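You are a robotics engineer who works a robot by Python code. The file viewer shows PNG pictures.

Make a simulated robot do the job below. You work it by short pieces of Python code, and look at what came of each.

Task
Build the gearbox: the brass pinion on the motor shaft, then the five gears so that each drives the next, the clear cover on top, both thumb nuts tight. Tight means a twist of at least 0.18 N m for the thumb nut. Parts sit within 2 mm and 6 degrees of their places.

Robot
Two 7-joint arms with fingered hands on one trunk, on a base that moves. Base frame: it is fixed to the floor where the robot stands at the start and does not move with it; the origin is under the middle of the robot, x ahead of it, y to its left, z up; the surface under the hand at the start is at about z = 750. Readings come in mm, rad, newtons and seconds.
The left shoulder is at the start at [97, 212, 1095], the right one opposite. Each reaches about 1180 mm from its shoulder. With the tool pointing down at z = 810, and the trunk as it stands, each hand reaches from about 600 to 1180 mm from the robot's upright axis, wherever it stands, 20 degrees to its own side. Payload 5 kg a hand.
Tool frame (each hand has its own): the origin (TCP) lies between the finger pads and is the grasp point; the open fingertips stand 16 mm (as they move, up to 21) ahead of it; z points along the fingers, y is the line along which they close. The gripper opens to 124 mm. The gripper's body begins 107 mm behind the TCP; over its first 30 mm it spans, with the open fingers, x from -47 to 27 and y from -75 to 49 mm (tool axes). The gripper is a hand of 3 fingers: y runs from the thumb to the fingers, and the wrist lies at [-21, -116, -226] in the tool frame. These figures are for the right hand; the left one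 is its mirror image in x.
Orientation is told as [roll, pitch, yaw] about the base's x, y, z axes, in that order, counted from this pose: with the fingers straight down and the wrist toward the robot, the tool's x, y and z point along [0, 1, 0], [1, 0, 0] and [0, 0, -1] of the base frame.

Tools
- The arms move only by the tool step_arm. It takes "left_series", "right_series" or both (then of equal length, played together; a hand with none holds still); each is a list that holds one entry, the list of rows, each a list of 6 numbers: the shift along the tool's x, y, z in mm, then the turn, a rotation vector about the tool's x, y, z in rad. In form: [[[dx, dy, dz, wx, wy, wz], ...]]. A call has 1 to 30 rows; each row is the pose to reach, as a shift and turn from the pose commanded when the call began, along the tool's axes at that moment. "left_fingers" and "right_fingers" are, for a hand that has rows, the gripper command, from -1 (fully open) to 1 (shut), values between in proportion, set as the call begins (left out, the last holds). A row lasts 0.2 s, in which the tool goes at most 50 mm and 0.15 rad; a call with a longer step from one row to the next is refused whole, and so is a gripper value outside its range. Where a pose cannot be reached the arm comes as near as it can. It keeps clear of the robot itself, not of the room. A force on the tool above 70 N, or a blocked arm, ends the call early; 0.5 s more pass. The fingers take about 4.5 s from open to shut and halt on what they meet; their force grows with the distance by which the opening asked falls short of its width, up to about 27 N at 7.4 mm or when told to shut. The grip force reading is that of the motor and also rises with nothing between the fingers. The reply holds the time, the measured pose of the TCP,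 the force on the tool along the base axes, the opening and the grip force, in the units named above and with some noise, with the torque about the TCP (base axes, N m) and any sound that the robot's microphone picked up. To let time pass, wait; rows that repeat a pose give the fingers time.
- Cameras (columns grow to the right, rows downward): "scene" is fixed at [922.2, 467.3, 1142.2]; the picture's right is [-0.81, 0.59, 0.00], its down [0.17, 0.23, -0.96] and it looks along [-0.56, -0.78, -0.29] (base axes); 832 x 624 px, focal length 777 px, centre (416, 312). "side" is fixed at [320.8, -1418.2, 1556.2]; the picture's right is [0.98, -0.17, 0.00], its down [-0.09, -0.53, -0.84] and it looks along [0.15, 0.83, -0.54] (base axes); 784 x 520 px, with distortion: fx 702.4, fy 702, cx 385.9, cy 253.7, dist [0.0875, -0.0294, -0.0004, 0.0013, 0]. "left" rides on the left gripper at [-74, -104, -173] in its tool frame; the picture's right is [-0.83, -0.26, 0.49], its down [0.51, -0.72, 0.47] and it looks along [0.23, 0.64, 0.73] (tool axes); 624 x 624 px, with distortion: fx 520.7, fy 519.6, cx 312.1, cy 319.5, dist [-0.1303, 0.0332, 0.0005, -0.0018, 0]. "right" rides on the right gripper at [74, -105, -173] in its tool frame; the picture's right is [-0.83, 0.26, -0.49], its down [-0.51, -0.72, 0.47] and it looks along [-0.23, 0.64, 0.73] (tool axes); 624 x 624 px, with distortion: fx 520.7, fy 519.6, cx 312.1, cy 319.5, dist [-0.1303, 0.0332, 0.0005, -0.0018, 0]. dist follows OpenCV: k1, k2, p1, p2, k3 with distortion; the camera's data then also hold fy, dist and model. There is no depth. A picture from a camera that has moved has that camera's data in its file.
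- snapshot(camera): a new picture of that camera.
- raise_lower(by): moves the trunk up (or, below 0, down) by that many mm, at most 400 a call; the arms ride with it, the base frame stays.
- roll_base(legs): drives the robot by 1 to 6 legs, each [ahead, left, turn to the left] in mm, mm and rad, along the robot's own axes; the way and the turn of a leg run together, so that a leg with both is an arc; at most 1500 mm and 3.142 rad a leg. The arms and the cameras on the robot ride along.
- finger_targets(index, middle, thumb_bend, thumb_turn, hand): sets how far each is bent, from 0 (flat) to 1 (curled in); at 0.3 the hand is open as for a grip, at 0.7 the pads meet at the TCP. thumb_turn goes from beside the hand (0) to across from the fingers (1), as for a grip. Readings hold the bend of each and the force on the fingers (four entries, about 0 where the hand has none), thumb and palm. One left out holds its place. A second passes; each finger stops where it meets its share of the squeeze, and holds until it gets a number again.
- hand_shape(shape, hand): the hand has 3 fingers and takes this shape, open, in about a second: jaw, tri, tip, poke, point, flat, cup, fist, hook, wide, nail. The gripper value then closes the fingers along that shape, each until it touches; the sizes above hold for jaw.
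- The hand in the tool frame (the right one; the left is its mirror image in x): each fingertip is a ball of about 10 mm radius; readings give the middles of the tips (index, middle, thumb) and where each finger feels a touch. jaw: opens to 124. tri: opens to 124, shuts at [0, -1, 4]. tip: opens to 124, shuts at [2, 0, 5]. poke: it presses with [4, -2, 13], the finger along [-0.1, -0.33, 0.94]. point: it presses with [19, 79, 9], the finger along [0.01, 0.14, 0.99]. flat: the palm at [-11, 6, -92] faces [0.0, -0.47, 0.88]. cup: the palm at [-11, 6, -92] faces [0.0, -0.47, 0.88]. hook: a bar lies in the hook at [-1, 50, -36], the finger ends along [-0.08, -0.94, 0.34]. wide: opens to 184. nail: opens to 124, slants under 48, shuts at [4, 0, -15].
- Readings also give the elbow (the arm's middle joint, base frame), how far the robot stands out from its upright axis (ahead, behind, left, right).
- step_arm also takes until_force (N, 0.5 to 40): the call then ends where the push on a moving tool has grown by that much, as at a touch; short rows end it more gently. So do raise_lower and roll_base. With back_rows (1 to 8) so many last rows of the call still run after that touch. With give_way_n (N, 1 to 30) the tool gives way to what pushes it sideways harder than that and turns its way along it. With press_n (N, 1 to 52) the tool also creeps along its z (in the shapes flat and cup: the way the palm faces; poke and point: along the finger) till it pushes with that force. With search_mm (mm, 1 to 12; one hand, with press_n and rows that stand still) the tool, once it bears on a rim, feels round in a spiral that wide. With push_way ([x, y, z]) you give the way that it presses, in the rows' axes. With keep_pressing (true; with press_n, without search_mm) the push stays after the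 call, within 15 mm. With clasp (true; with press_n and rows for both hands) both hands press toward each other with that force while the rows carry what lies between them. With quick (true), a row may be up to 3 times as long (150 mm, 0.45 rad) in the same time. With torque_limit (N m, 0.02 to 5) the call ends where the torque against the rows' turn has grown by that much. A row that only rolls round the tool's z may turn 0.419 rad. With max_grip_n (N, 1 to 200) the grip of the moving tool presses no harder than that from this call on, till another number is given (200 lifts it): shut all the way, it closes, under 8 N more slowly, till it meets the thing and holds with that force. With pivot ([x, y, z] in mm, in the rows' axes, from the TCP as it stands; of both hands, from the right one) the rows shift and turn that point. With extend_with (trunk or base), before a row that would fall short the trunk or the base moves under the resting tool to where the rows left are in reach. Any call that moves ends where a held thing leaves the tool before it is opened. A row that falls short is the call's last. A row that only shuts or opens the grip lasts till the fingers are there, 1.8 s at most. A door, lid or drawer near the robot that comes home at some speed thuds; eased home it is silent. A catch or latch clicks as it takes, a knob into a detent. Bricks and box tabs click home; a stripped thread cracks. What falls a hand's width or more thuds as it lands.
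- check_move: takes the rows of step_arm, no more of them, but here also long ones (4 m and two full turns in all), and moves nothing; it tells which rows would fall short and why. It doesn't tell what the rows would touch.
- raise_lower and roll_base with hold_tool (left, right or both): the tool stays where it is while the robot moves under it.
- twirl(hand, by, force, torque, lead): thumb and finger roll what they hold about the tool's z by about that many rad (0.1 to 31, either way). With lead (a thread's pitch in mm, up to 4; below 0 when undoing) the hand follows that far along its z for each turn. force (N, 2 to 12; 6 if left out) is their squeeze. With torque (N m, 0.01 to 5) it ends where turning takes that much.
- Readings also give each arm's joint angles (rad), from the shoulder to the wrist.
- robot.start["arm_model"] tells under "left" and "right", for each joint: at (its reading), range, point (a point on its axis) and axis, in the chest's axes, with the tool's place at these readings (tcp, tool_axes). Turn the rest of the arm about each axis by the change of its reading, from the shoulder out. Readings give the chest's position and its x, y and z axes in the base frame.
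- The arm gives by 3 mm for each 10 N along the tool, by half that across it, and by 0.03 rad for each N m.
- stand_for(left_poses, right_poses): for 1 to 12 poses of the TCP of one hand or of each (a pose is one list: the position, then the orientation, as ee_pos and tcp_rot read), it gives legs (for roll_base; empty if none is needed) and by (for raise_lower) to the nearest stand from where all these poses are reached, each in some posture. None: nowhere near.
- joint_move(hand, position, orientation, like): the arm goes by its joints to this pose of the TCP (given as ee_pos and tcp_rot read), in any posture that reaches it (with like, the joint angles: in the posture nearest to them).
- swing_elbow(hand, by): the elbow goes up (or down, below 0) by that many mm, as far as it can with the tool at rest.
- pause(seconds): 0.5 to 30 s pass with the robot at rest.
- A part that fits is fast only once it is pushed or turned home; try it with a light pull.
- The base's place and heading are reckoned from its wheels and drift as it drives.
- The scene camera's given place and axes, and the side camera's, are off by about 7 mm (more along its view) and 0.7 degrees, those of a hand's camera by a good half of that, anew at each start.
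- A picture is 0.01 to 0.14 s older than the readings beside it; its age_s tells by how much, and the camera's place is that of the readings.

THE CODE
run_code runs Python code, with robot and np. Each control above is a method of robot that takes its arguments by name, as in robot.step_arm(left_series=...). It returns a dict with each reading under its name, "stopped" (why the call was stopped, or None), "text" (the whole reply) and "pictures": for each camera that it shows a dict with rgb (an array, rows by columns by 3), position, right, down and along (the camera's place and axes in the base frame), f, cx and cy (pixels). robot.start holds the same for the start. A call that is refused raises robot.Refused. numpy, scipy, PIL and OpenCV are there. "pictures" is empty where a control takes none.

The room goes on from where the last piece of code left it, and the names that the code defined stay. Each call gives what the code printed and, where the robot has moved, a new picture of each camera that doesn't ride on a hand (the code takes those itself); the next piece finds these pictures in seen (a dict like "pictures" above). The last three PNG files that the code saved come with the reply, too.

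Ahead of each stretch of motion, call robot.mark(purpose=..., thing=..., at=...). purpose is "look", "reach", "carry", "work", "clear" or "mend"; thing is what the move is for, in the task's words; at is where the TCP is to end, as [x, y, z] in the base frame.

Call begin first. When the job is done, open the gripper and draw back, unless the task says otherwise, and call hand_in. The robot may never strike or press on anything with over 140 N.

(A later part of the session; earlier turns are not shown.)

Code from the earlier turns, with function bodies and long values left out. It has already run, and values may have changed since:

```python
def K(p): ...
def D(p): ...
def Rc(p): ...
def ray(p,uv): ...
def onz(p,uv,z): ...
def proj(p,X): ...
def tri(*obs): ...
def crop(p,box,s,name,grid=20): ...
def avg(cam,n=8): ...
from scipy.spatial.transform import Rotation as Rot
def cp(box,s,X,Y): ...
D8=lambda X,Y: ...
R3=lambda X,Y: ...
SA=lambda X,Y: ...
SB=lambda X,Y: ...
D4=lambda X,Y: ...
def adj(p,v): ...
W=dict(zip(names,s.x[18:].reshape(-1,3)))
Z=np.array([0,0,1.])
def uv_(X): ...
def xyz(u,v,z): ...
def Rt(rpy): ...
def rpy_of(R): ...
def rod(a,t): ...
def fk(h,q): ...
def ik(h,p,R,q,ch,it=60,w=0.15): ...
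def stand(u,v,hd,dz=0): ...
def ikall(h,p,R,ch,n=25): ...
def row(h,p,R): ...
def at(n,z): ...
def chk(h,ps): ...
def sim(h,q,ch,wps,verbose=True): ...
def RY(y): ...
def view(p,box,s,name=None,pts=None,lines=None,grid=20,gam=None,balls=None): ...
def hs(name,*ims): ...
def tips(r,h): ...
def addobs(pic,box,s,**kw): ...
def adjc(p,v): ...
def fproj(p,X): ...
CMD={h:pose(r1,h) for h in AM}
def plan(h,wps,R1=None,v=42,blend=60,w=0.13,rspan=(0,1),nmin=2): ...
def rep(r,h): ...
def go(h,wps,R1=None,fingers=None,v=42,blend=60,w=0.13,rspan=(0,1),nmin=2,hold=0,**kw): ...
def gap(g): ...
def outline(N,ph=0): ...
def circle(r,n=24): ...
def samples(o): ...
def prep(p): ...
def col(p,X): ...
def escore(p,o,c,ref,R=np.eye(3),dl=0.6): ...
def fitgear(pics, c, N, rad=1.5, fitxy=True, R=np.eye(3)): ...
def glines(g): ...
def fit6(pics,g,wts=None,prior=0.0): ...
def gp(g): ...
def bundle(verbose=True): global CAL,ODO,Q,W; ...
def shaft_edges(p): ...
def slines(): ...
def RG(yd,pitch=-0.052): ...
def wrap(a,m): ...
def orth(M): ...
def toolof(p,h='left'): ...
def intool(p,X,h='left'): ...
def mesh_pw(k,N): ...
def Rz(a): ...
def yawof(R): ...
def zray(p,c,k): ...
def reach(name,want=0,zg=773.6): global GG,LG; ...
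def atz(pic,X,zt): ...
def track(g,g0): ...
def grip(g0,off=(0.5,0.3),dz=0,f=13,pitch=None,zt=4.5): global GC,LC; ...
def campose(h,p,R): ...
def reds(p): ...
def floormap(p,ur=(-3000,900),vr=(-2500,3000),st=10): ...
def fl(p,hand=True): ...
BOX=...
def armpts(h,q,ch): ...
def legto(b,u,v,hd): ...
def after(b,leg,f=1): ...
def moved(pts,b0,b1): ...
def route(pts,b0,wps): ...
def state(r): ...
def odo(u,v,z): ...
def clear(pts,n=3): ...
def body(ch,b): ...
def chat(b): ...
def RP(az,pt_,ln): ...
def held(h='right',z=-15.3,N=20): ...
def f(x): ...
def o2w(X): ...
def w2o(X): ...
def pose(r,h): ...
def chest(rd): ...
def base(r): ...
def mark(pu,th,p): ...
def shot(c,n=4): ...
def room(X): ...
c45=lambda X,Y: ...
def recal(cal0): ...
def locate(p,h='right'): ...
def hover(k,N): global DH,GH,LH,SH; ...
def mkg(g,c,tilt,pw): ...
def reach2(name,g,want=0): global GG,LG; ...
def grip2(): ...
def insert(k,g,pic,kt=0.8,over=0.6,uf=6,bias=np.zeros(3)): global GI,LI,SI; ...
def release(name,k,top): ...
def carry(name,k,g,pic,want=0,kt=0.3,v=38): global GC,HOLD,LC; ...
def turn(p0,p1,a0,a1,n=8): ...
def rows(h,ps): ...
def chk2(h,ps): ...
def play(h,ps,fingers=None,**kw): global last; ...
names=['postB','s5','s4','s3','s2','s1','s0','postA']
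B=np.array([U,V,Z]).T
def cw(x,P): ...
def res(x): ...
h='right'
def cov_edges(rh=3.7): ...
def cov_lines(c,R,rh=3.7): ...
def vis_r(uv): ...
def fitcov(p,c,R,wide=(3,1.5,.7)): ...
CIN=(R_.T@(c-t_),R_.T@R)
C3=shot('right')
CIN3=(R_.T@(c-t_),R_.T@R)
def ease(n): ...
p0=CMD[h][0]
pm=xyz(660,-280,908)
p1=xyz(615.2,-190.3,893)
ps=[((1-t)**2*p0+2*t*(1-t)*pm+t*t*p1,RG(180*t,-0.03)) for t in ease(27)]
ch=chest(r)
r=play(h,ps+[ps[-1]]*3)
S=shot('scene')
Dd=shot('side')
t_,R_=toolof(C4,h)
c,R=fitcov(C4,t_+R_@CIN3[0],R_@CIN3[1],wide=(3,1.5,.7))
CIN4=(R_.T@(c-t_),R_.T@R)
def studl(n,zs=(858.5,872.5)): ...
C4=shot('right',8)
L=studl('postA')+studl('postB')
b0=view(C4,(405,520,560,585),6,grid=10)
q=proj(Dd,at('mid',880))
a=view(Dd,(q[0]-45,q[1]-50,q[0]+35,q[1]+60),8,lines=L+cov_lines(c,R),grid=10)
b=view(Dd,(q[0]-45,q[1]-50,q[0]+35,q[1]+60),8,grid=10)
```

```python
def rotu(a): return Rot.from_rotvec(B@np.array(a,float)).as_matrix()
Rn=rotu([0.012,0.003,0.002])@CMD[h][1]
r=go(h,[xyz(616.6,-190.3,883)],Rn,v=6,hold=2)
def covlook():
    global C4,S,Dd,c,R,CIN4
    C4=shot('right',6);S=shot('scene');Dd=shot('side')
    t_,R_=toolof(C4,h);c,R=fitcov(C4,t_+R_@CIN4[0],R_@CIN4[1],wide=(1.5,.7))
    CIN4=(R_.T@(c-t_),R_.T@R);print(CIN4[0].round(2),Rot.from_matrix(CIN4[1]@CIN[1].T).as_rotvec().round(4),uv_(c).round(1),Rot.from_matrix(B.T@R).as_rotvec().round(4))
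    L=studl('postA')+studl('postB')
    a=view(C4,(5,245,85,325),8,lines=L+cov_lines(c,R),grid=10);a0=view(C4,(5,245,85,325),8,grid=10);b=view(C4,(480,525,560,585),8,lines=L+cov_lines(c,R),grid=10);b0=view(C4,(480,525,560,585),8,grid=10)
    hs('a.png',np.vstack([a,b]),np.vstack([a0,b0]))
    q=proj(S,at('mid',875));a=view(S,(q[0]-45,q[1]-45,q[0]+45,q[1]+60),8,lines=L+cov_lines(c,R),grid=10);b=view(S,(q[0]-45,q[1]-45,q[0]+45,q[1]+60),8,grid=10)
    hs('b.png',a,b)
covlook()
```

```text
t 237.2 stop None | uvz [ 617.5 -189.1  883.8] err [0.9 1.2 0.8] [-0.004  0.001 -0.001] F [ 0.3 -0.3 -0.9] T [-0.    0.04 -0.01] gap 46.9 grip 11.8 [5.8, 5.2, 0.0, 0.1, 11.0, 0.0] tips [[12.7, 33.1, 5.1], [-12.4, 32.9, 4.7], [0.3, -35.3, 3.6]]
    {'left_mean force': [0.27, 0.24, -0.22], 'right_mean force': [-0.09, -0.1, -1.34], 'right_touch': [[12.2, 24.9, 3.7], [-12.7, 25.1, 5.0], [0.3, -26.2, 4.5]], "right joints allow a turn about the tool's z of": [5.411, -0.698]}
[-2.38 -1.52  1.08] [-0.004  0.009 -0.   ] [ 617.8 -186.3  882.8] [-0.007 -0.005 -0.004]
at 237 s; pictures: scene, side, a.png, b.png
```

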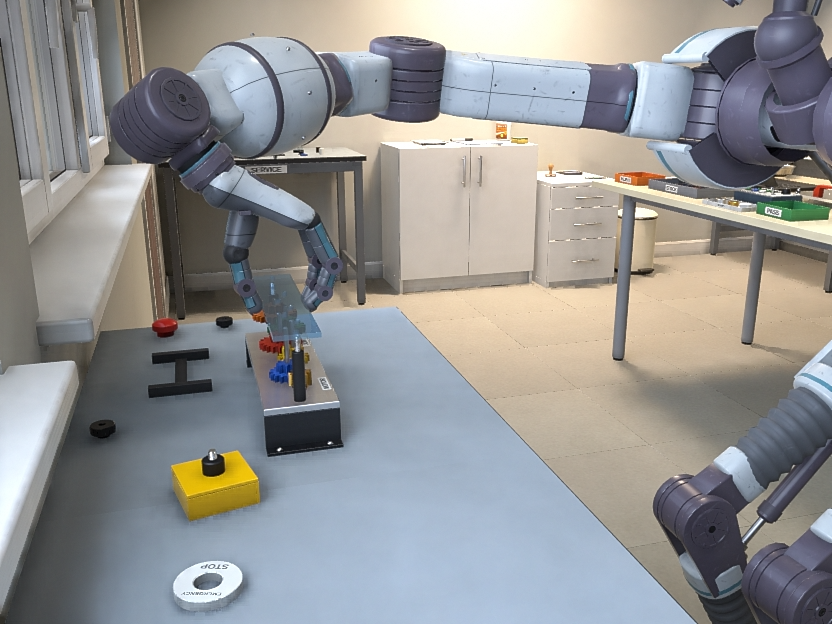

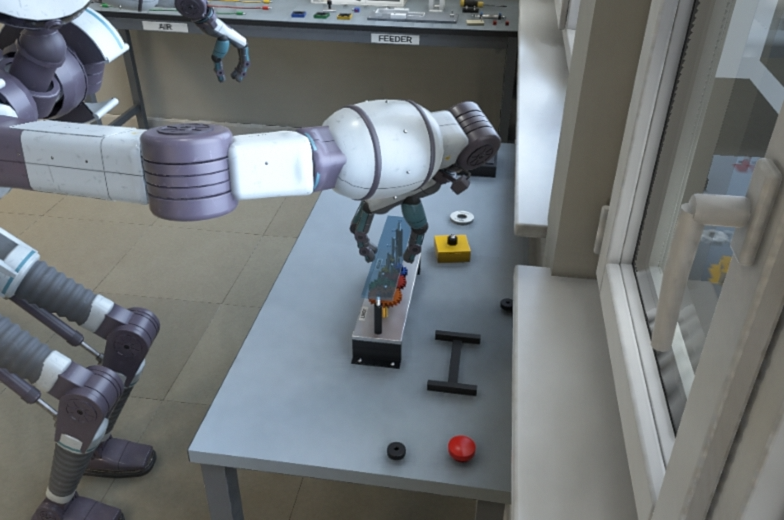

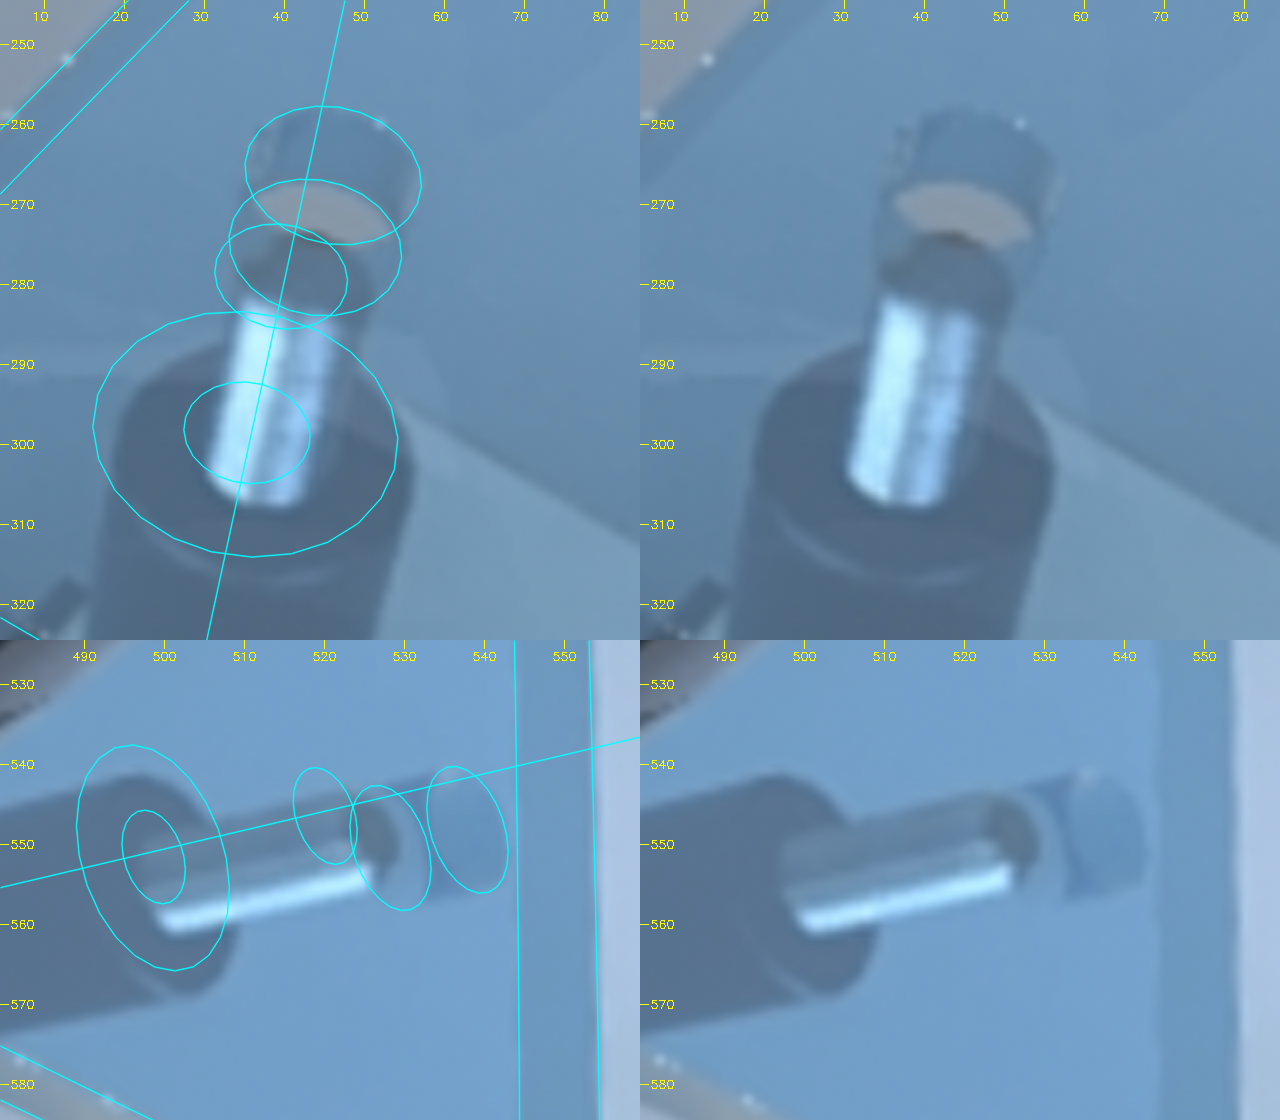

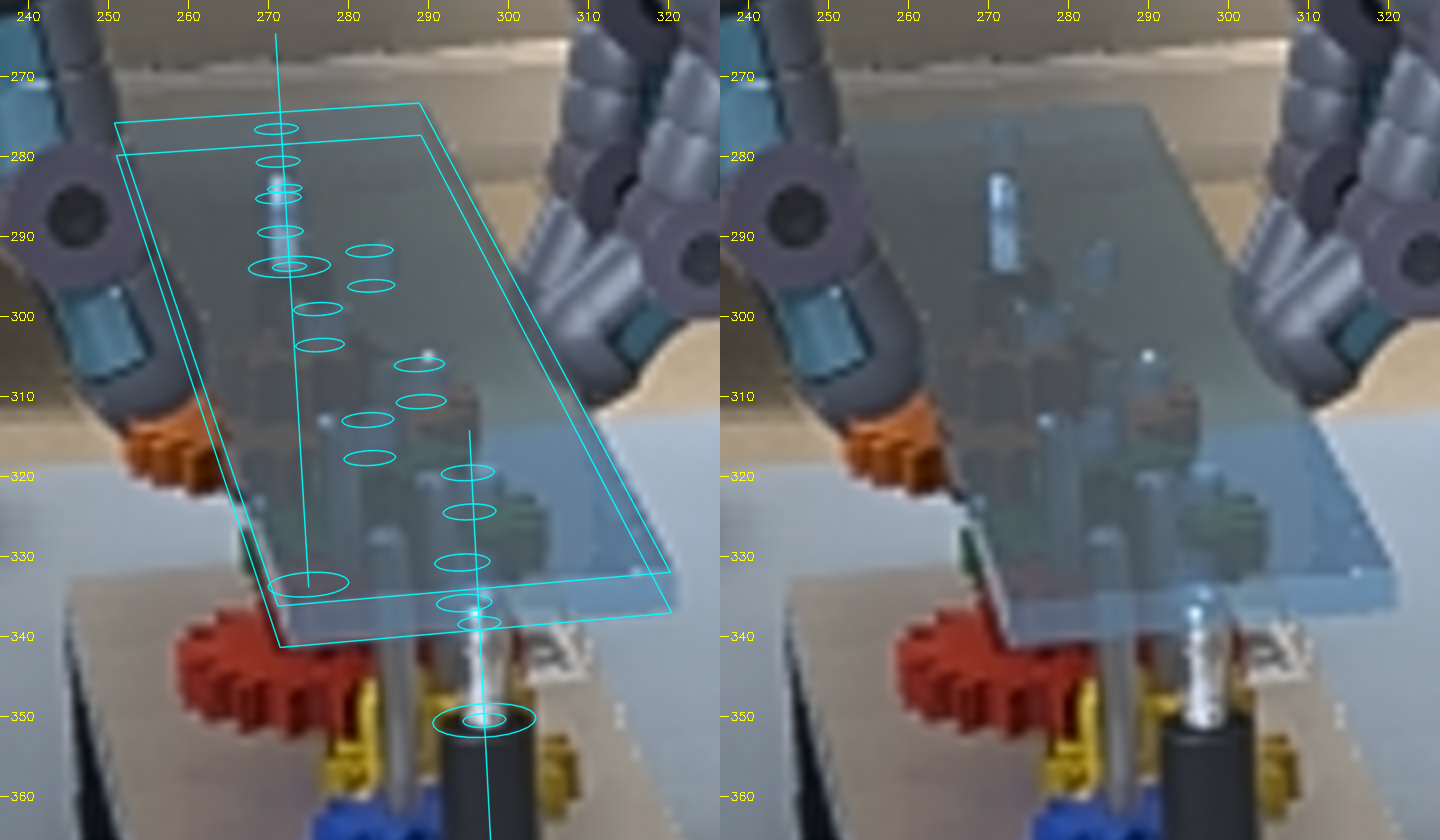

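```python
Rn=rotu([0.004,0.002,0.001])@CMD[h][1]
r=go(h,[xyz(616.4,-190.3,862.5)],Rn,v=3.5,until_force=5,hold=2)
covlook()
```

```text
t 239.6 stop None | uvz [ 616.4 -188.5  864.4] err [0.  1.8 1.9] [-0.008 -0.001 -0.002] F [-0.8 -1.3  1.2] T [0.01 0.01 0.  ] gap 46.6 grip 12.3 [5.9, 5.4, 0.1, 0.0, 10.8, 0.1] tips [[12.7, 33.1, 5.1], [-12.4, 32.9, 4.7], [0.3, -35.3, 3.6]]
    {'left_mean force': [-0.11, 0.12, 0.19], 'right_mean force': [-1.08, -0.01, 1.65], 'right_touch': [[11.8, 25.5, 4.8], [-11.9, 24.4, 5.6], [-0.7, -27.2, 3.9]], "right joints allow a turn about the tool's z of": [2.443, -0.698]}
[-2.32 -1.31  0.9 ] [-0.003  0.002 -0.001] [ 617.  -186.9  865.1] [-0.002 -0.007 -0.002]
at 240 s; pictures: scene, side, a.png, b.png
```

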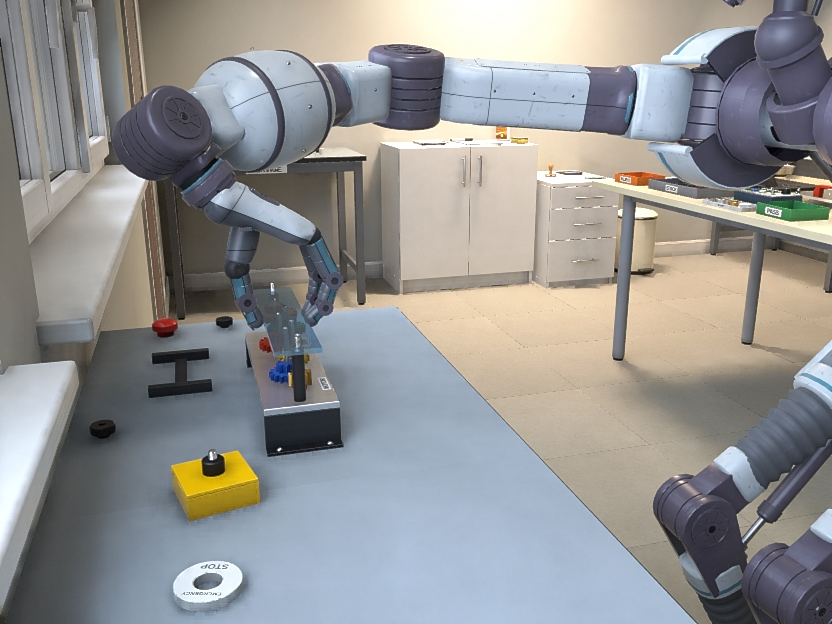

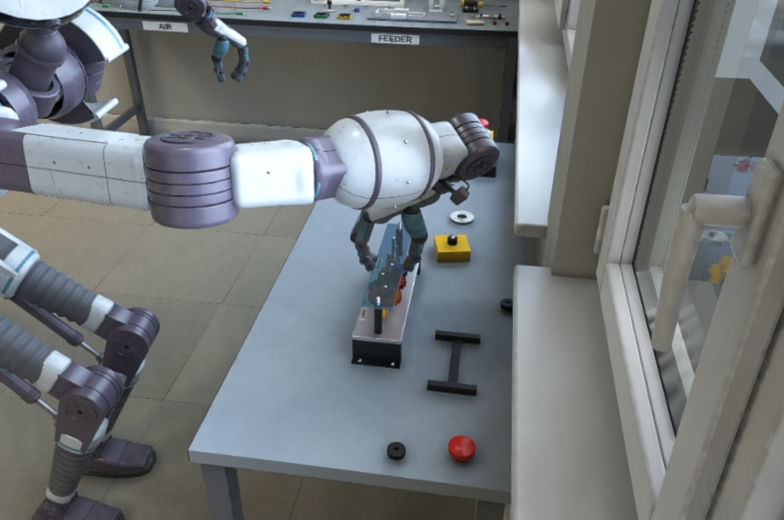

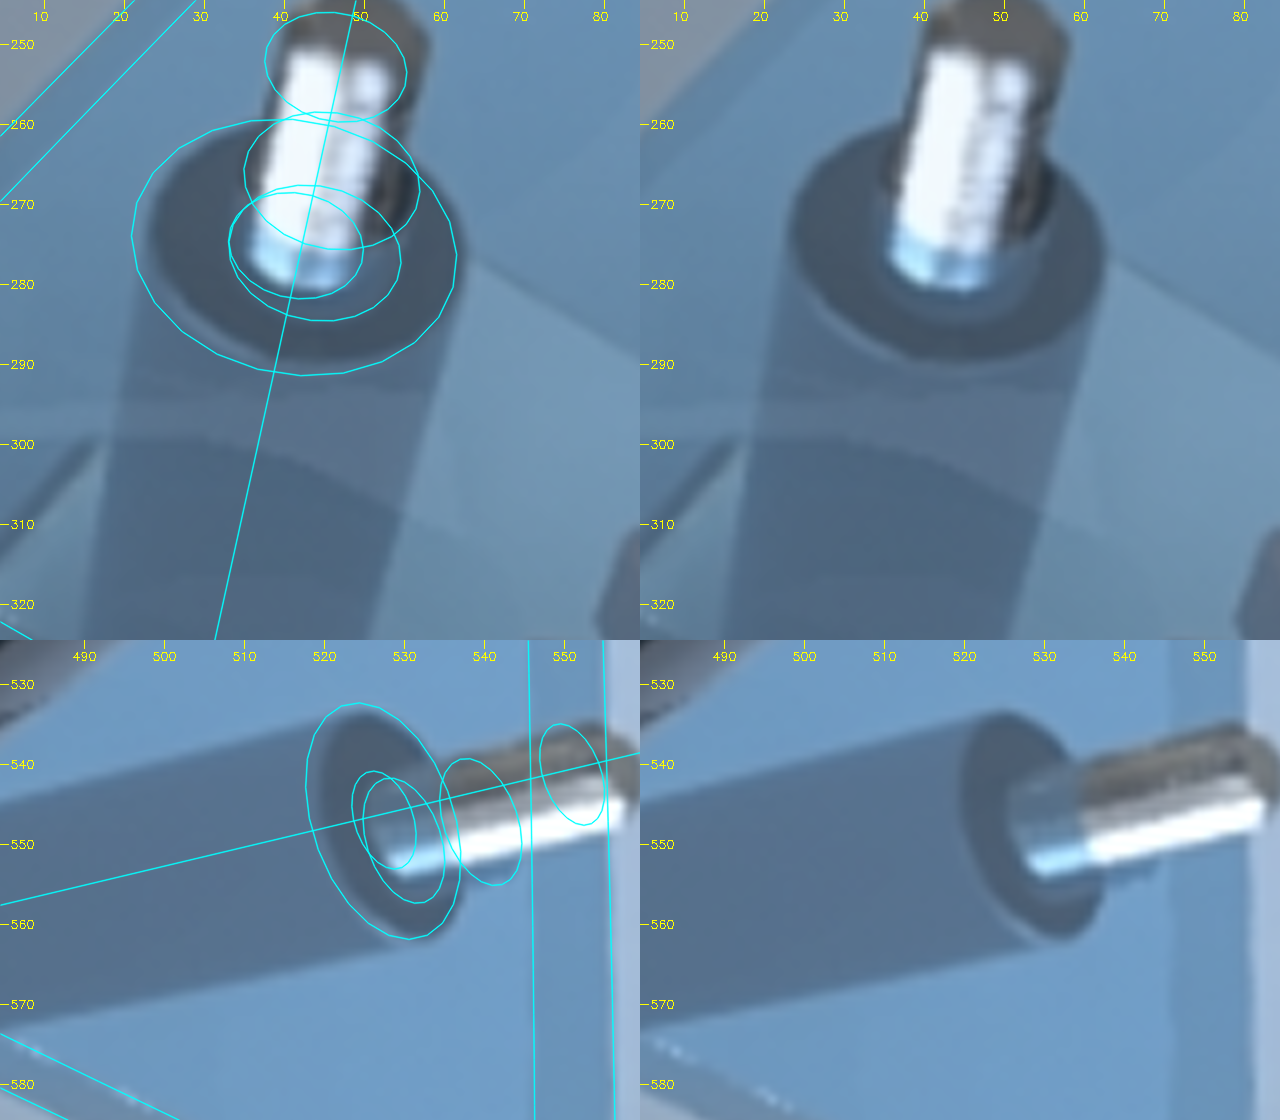

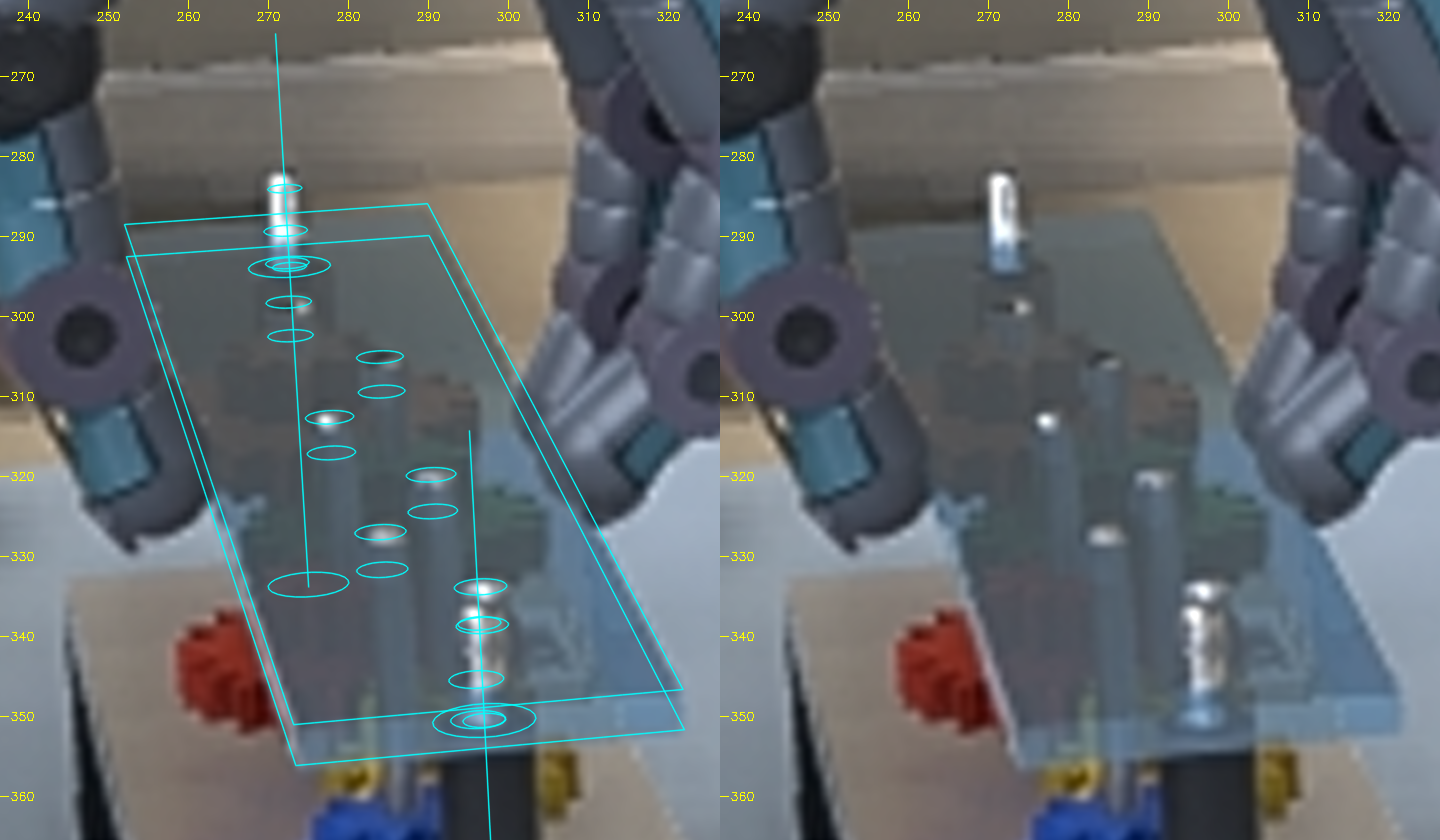

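```python
p=xyz(622,-200,925)
mark('clear','clear cover',p)
ps=[(CMD[h][0]+Z*1.2,CMD[h][1])]*3
c0=CMD[h];CMD[h]=ps[-1];ps+=plan(h,[xyz(616.4,-190.3,895),p],v=25,blend=20);CMD[h]=c0
r=play(h,ps,fingers=gap(80))
p=at('nut2',780)
mark('reach','thumb nut',at('nut2',747))
r=last=robot.hand_shape(shape='nail',hand=h);rep(r,h)
RN=RG(30,-0.04)
p0=CMD[h][0];p1=p-RN@[5,-1,0];pm=xyz(672,-520,950)
ps=[((1-t)**2*p0+2*t*(1-t)*pm+t*t*p1,RG(180-150*t,-0.04)) for t in ease(22)]
print(chk2(h,ps))
q=np.array(r['right_joint angles']);ch=chest(r)
BOX['sill2']=(835,900,-1700,-186,845,877)
for i,(p,R) in enumerate(ps):
    q,e,m,el=ik(h,p,R,q,ch,it=14,w=.1)
    if i%3==0: print(i,uv_(p).round(),q.round(2),round(e,1),round(m,2),clear(armpts(h,q,ch)))
```

```text
t 241.6 stop None | uvz [ 621.3 -199.1  926.1] err [-0.7  0.9  1.1] [-0.004  0.006 -0.001] F [ 0.1 -0.5 -0.5] T [ 0.03  0.01 -0.01] gap 78.9 grip 0.1 [0.0, 0.0, 0.0, 0.0, 0.0, 0.1] tips [[12.3, 49.0, 4.7], [-12.0, 49.5, 4.9], [-0.1, -50.9, 3.9]]
    {"right joints allow a turn about the tool's z of": [2.618, -0.524]}
t 242.5 stop None | uvz [ 621.6 -199.3  926.3] err [-0.4  0.7  1.3] [-0.004  0.006 -0.001] F [ 1.  -0.8  0. ] T [-0.02 -0.02  0.  ] gap 111.6 grip 0.1 [0.1, 0.0, 0.0, 0.0, 0.0, 0.1] tips [[1.0, 69.4, 2.9], [-13.2, -3.5, -50.6], [0.1, -71.7, 1.7]]
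every row is in reach
0 [ 623. -207.  925.] [ 2.35  0.38 -1.78  1.05  2.25 -2.01 -2.33] 6.4 0.0 [(80, 'wall', 'rwrist'), (120, 'gearbox', 'rpalm'), (201, 'sill2', 'rwrist')]
3 [ 636. -286.  928.] [ 2.29  0.54 -1.64  1.04  2.23 -1.98 -2.09] 0.0 0.02 [(69, 'wall', 'rwrist'), (124, 'gearbox', 'rpalm'), (198, 'sill2', 'rwrist')]
6 [ 648. -364.  922.] [ 2.21  0.68 -1.5   1.04  2.2  -1.88 -1.83] 0.0 0.13 [(77, 'wall', 'rwrist'), (118, 'gearbox', 'rpalm'), (193, 'sill2', 'rwrist')]
9 [ 659. -428.  907.] [ 2.12  0.81 -1.36  1.07  2.14 -1.72 -1.57] 0.0 0.29 [(104, 'wall', 'rwrist'), (115, 'gearbox', 'rpalm'), (186, 'sill2', 'rwrist')]
12 [ 668. -476.  883.] [ 2.01  0.93 -1.22  1.15  2.05 -1.51 -1.29] 0.0 0.49 [(124, 'gearbox', 'rpalm'), (142, 'wall', 'rwrist'), (157, 'sill2', 'rpalm')]
15 [ 675. -509.  849.] [ 1.87  1.04 -1.12  1.28  1.92 -1.26 -0.96] 0.0 0.74 [(125, 'sill2', 'rpalm'), (138, 'gearbox', 'rpalm'), (154, 'wall', 'rpalm')]
18 [ 680. -528.  805.] [ 1.76  1.11 -1.1   1.42  1.7  -1.   -0.52] 0.0 1.0 [(98, 'sill2', 'rpalm'), (124, 'table', 'rpalm'), (143, 'wall', 'rpalm')]
21 [ 681. -531.  780.] [ 1.7   1.13 -1.09  1.48  1.52 -0.91 -0.24] 0.0 1.03 [(91, 'sill2', 'rpalm'), (99, 'table', 'rpalm'), (140, 'wall', 'rpalm')]
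at 243 s; pictures: scene, side
```

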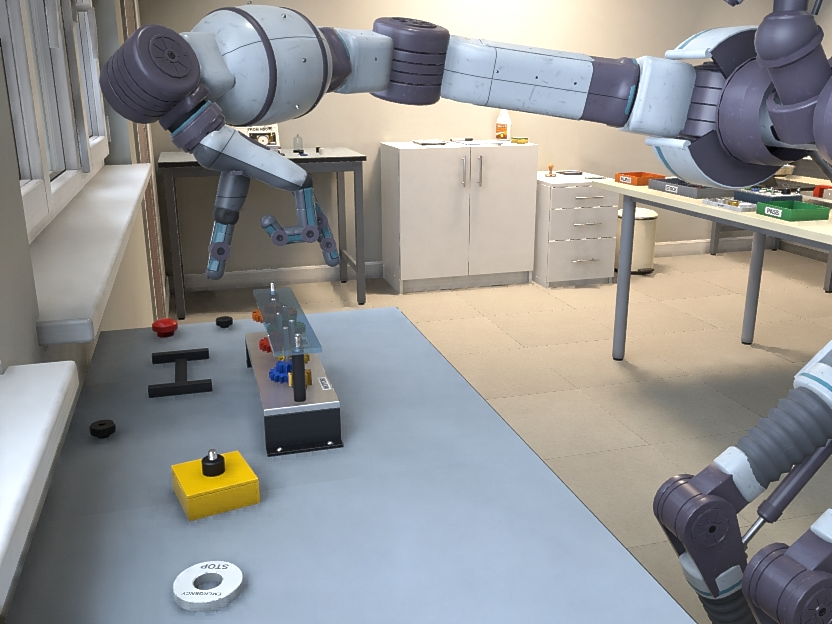

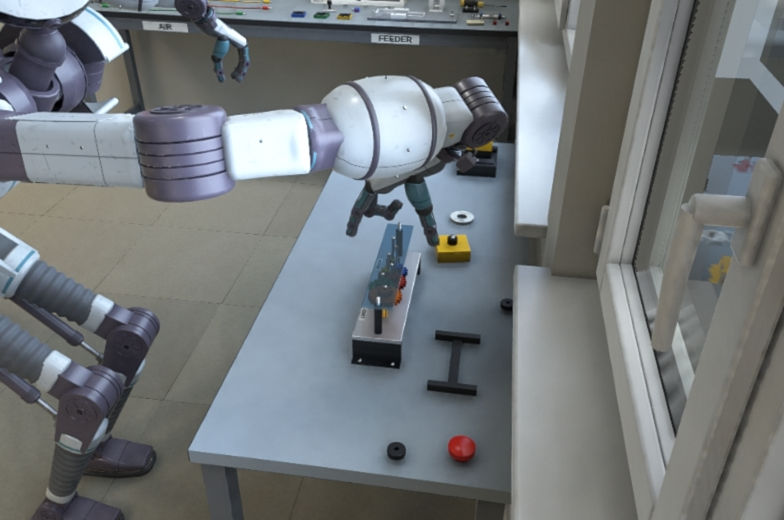

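```python
r=play(h,ps+[ps[-1]]*2,fingers=gap(38))
N1=shot('right',6);S=shot('scene',6);Dd=shot('side',6);rN=r
def nutl(top,R=np.eye(3),r_=12.5,hh=9,rn=7,H=15): return [top+(circle(a)-[0,0,z])@R.T for a,z in[(r_,0),(3,0),(r_,hh),(rn,H)]]
L=nutl(W['nut2']);bl=[(t,9.3) for t in tips(r,h)]
q=proj(N1,W['nut2']);view(N1,(q[0]-110,q[1]-160,q[0]+130,q[1]+80),4,'a.png',lines=L,balls=bl,gam=.7)
q=proj(S,at('nut2',780));a=view(S,(q[0]-45,q[1]-60,q[0]+45,q[1]+25),8,lines=L,balls=bl,gam=.7,grid=10)
q=proj(Dd,at('nut2',780));b=view(Dd,(q[0]-45,q[1]-60,q[0]+45,q[1]+25),8,lines=L,balls=bl,gam=.7,grid=10)
hs('b.png',a,b);
```

```text
t 249.5 stop None | uvz [ 682.8 -530.2  779.6] err [ 1.3  1.1 -0.4] [-0.001  0.002 -0.001] F [-0.   0.1 -0.2] T [-0.01  0.01  0.04] gap 37.0 grip 0.0 [0.0, 0.0, 0.0, 0.0, 0.0, 0.0] tips [[4.5, 29.3, -14.9], [-12.5, -4.1, -56.0], [3.1, -30.3, -16.2]]
    {'left_mean force': [-0.81, -0.23, -0.37], 'right_mean force': [0.07, -0.13, -0.06], "right joints allow a turn about the tool's z of": [0.175, -2.618]}
at 250 s; pictures: scene, side, a.png, b.png
```

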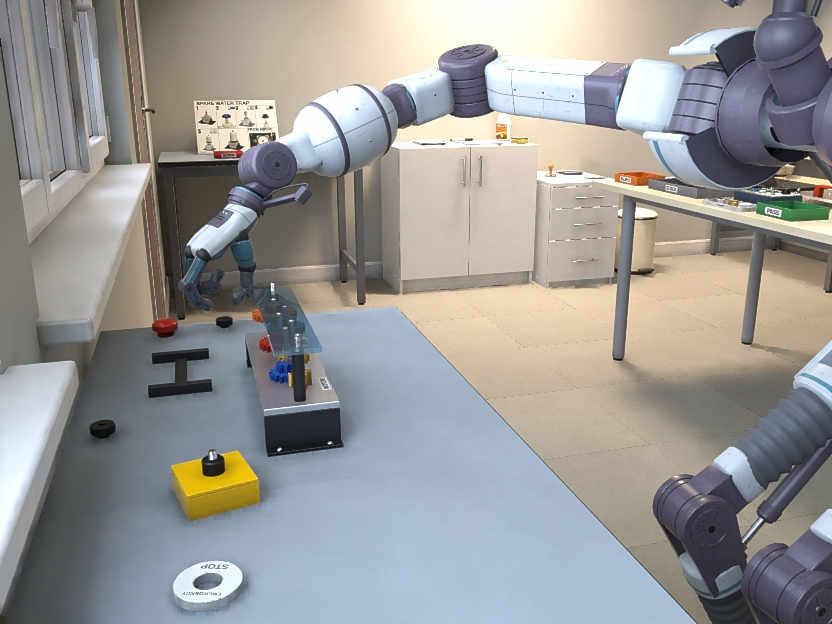

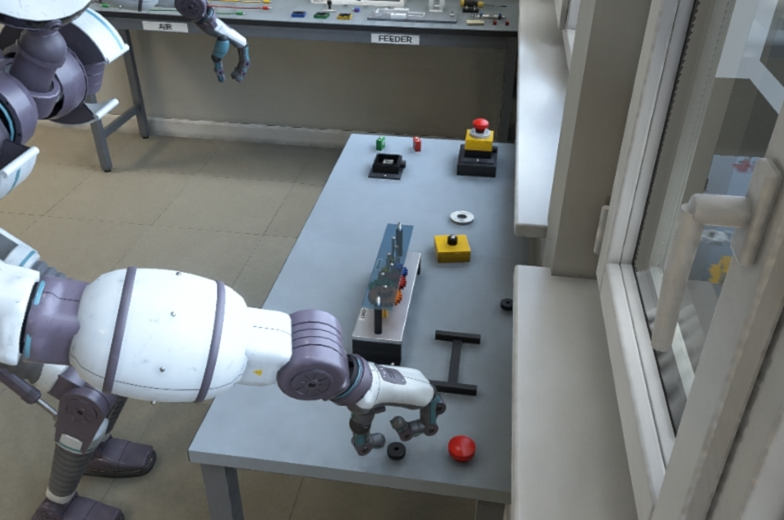

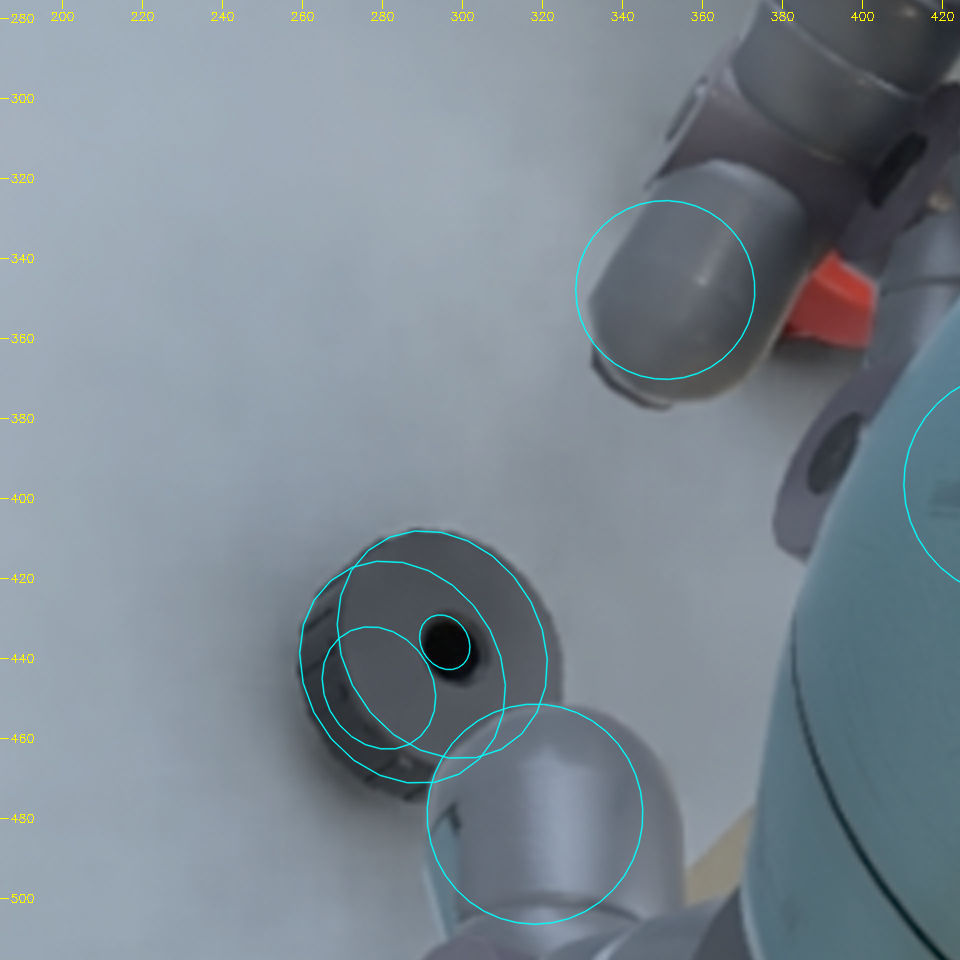

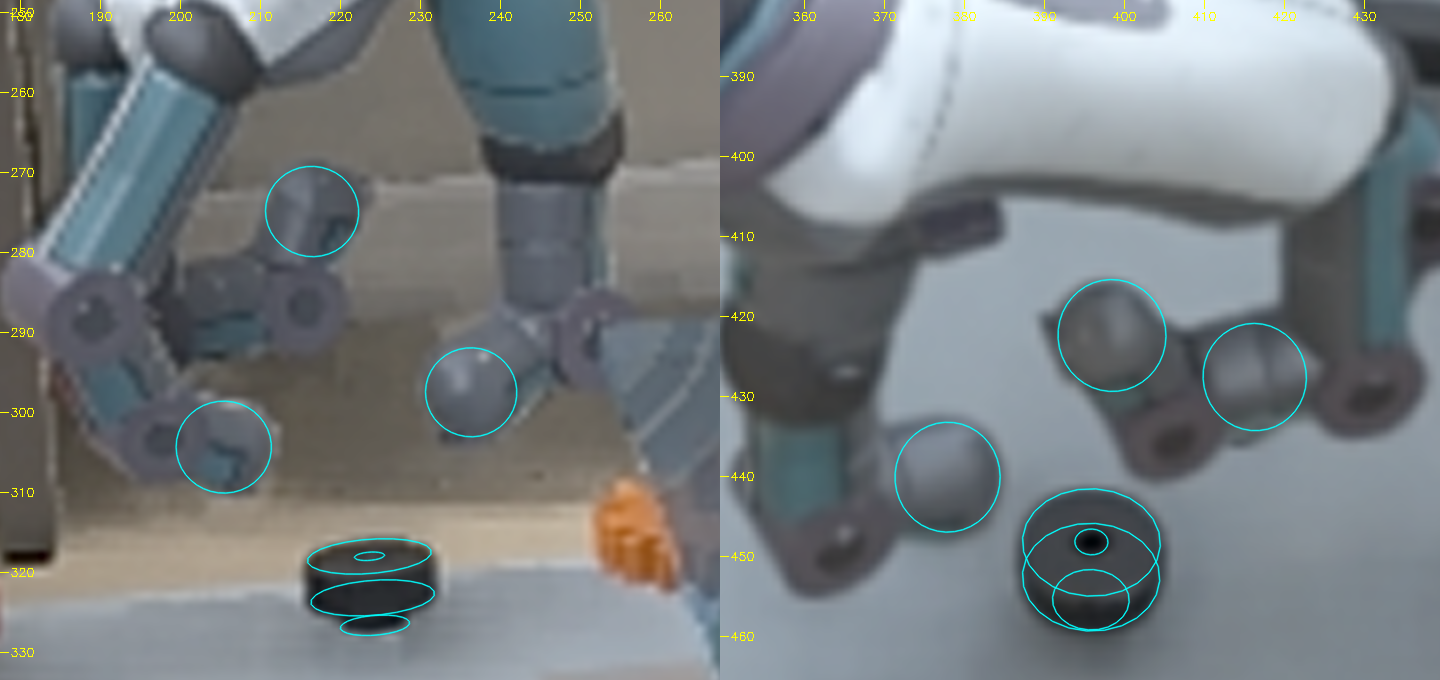

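```python
p=CMD[h][0]+xyz(-1.3,0.5,0);p[2]=746.8
r=go(h,[p],v=7,until_force=3)
r=play(h,[CMD[h]]*4,fingers=1,max_grip_n=8)
N2=shot('right',6);S=shot('scene',6);Dd=shot('side',6)
L=nutl(W['nut2'],r_=13);bl=[(t,9.3) for t in tips(r,h)]
q=proj(N2,W['nut2']);view(N2,(q[0]-90,q[1]-100,q[0]+90,q[1]+90),5,'a.png',lines=L,balls=bl,gam=.7)
q=proj(S,at('nut2',765));a=view(S,(q[0]-45,q[1]-50,q[0]+45,q[1]+25),8,lines=L,gam=.7,grid=10)
q=proj(Dd,at('nut2',765));b=view(Dd,(q[0]-45,q[1]-50,q[0]+45,q[1]+25),8,lines=L,gam=.7,grid=10)
hs('b.png',a,b);
```

```text
t 251.8 stop None | uvz [ 680.4 -528.5  746.4] err [ 0.2  2.3 -0.4] [-0.002  0.001 -0.001] F [-0.2  0.6 -0.3] T [-0.   -0.02 -0.01] gap 37.0 grip 0.0 [0.1, 0.0, 0.0, 0.0, 0.0, 0.1] tips [[4.5, 29.3, -14.9], [-12.5, -4.1, -56.0], [3.1, -30.3, -16.2]]
    {"right joints allow a turn about the tool's z of": [0.0, -2.618]}
t 253.7 stop None | uvz [ 680.8 -528.4  746.6] err [ 0.6  2.4 -0.2] [-0.002  0.001 -0.001] F [-0.7  0.5  0.2] T [0.01 0.01 0.02] gap 19.4 grip 8.1 [7.0, 0.1, 0.0, 0.0, 7.0, 0.0] tips [[4.9, 17.6, -13.9], [-11.5, -5.0, -67.4], [2.9, -23.7, -15.9]]
    {'left_mean force': [0.02, -0.1, -0.04], 'right_mean force': [0.06, -0.39, 0.18], 'right_touch': [[4.9, 11.1, -13.9], None, [2.3, -14.2, -15.8]], "right joints allow a turn about the tool's z of": [0.0, -2.618]}
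at 254 s; pictures: scene, side, a.png, b.png
```

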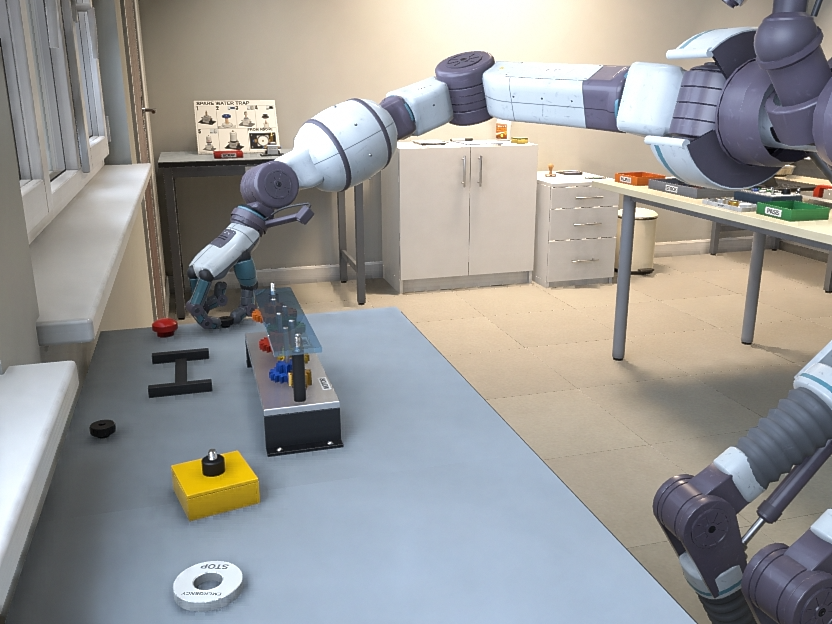

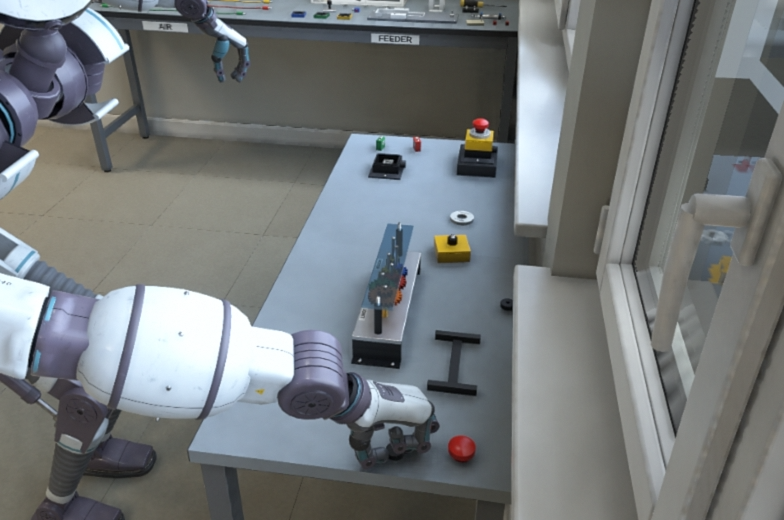

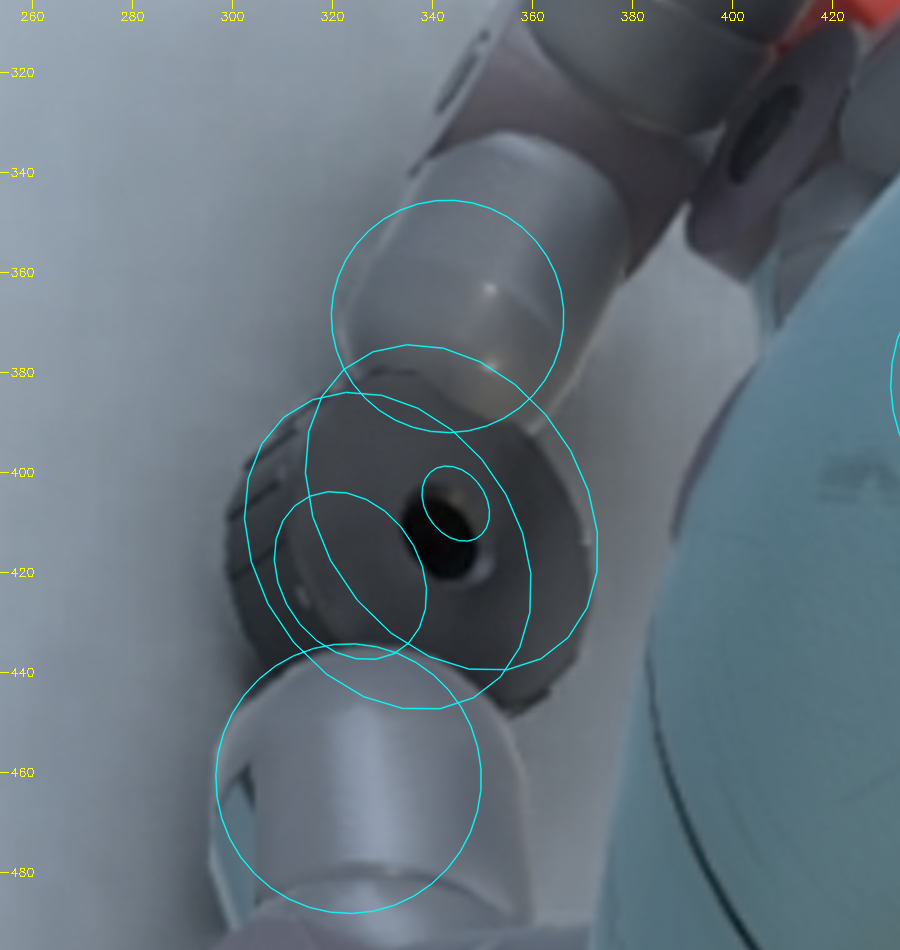

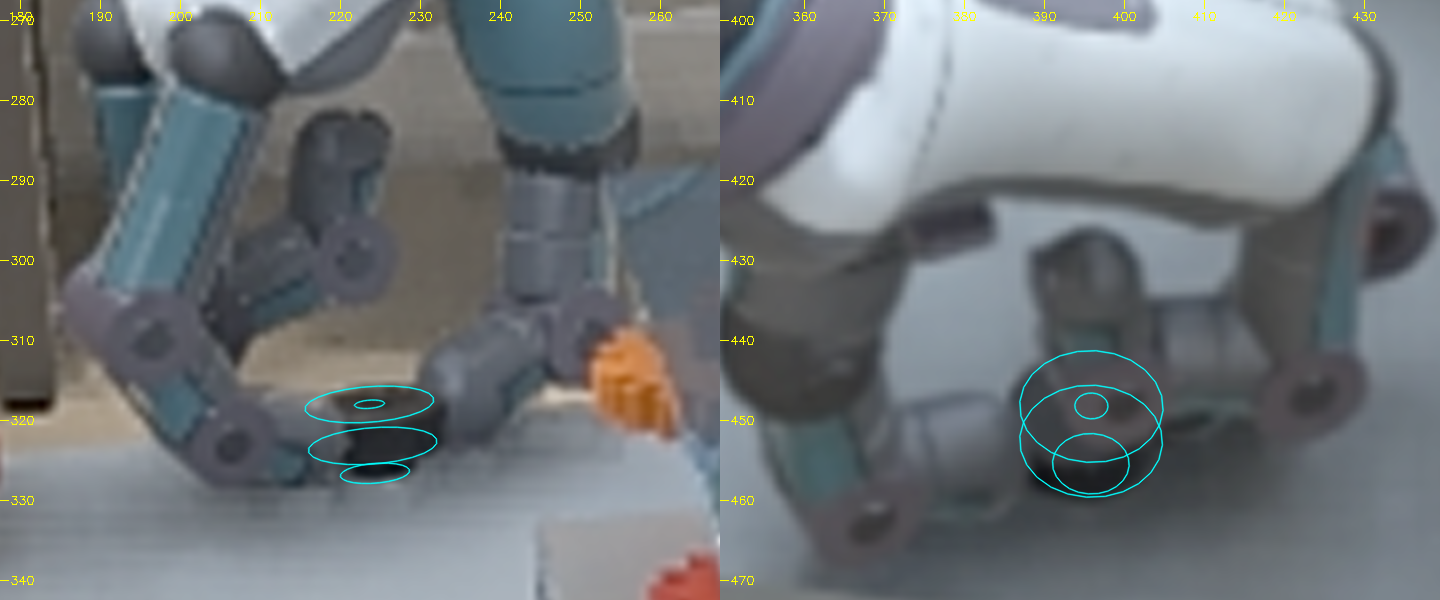

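```python
NT=intool(N2,onz(N2,(343,412),765.5),h);print(NT)
NT=np.array([4.2,-2.5,-19.0])
RN=CMD[h][1]
p=at('postB',879+15)-RN@NT
mark('carry','thumb nut',p-Z*8)
p0=CMD[h][0]
r=go(h,[p0+Z*120,p+xyz(5,-25,25),p],v=30,blend=70,hold=3)
def nutlook(n):
    global N3,S,Dd
    N3=shot('right',6);S=shot('scene',6);Dd=shot('side',6)
    t_,R_=toolof(N3,h);top=t_+R_@NT;print('top by cam pose',uv_(top).round(1),'by reading',uv_(pose(last,h)[0]+pose(last,h)[1]@NT).round(1))
    L=nutl(top,r_=13)+[np.linspace(at(n,800),at(n,905),12),at(n,858.3)+circle(6.8),at(n,864.1)+circle(3)]
    q=proj(N3,at(n,880));bx=(q[0]-80,q[1]-70,q[0]+70,q[1]+70);hs('a.png',view(N3,bx,5.5,lines=L,gam=.7),view(N3,bx,5.5,gam=.7))
    q=proj(S,at(n,878));bx=(q[0]-35,q[1]-25,q[0]+35,q[1]+25);a=np.vstack([view(S,bx,10,lines=L,gam=.7,grid=10),view(S,bx,10,gam=.7,grid=10)])
    q=proj(Dd,at(n,878));bx=(q[0]-35,q[1]-25,q[0]+35,q[1]+25);b=np.vstack([view(Dd,bx,10,lines=L,gam=.7,grid=10),view(Dd,bx,10,gam=.7,grid=10)])
    hs('b.png',a,b)
nutlook('postB')
```

```text
[  3.382  -2.456 -17.869]
t 257.2 stop None | uvz [ 623.4 -311.6  872.6] err [ 2.4  1.6 -2.5] [-0.001  0.002 -0.001] F [ 0.3  1.  -0.4] T [-0.05 -0.02  0.01] gap 19.4 grip 7.9 [7.0, 0.1, 0.0, 0.0, 7.0, 0.1] tips [[4.9, 17.6, -13.9], [-13.0, -3.0, -70.9], [2.9, -23.7, -15.9]]
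    {'left_mean force': [0.24, -0.15, -0.32], 'right_mean force': [0.28, -0.1, 0.01], 'right_touch': [[4.0, 10.9, -14.6], None, [3.1, -15.8, -16.0]], "right joints allow a turn about the tool's z of": [2.618, -3.142]}
top by cam pose [ 616.8 -310.8  893.7] by reading [ 618.5 -309.5  891.5]
at 257 s; pictures: scene, side, a.png, b.png
```

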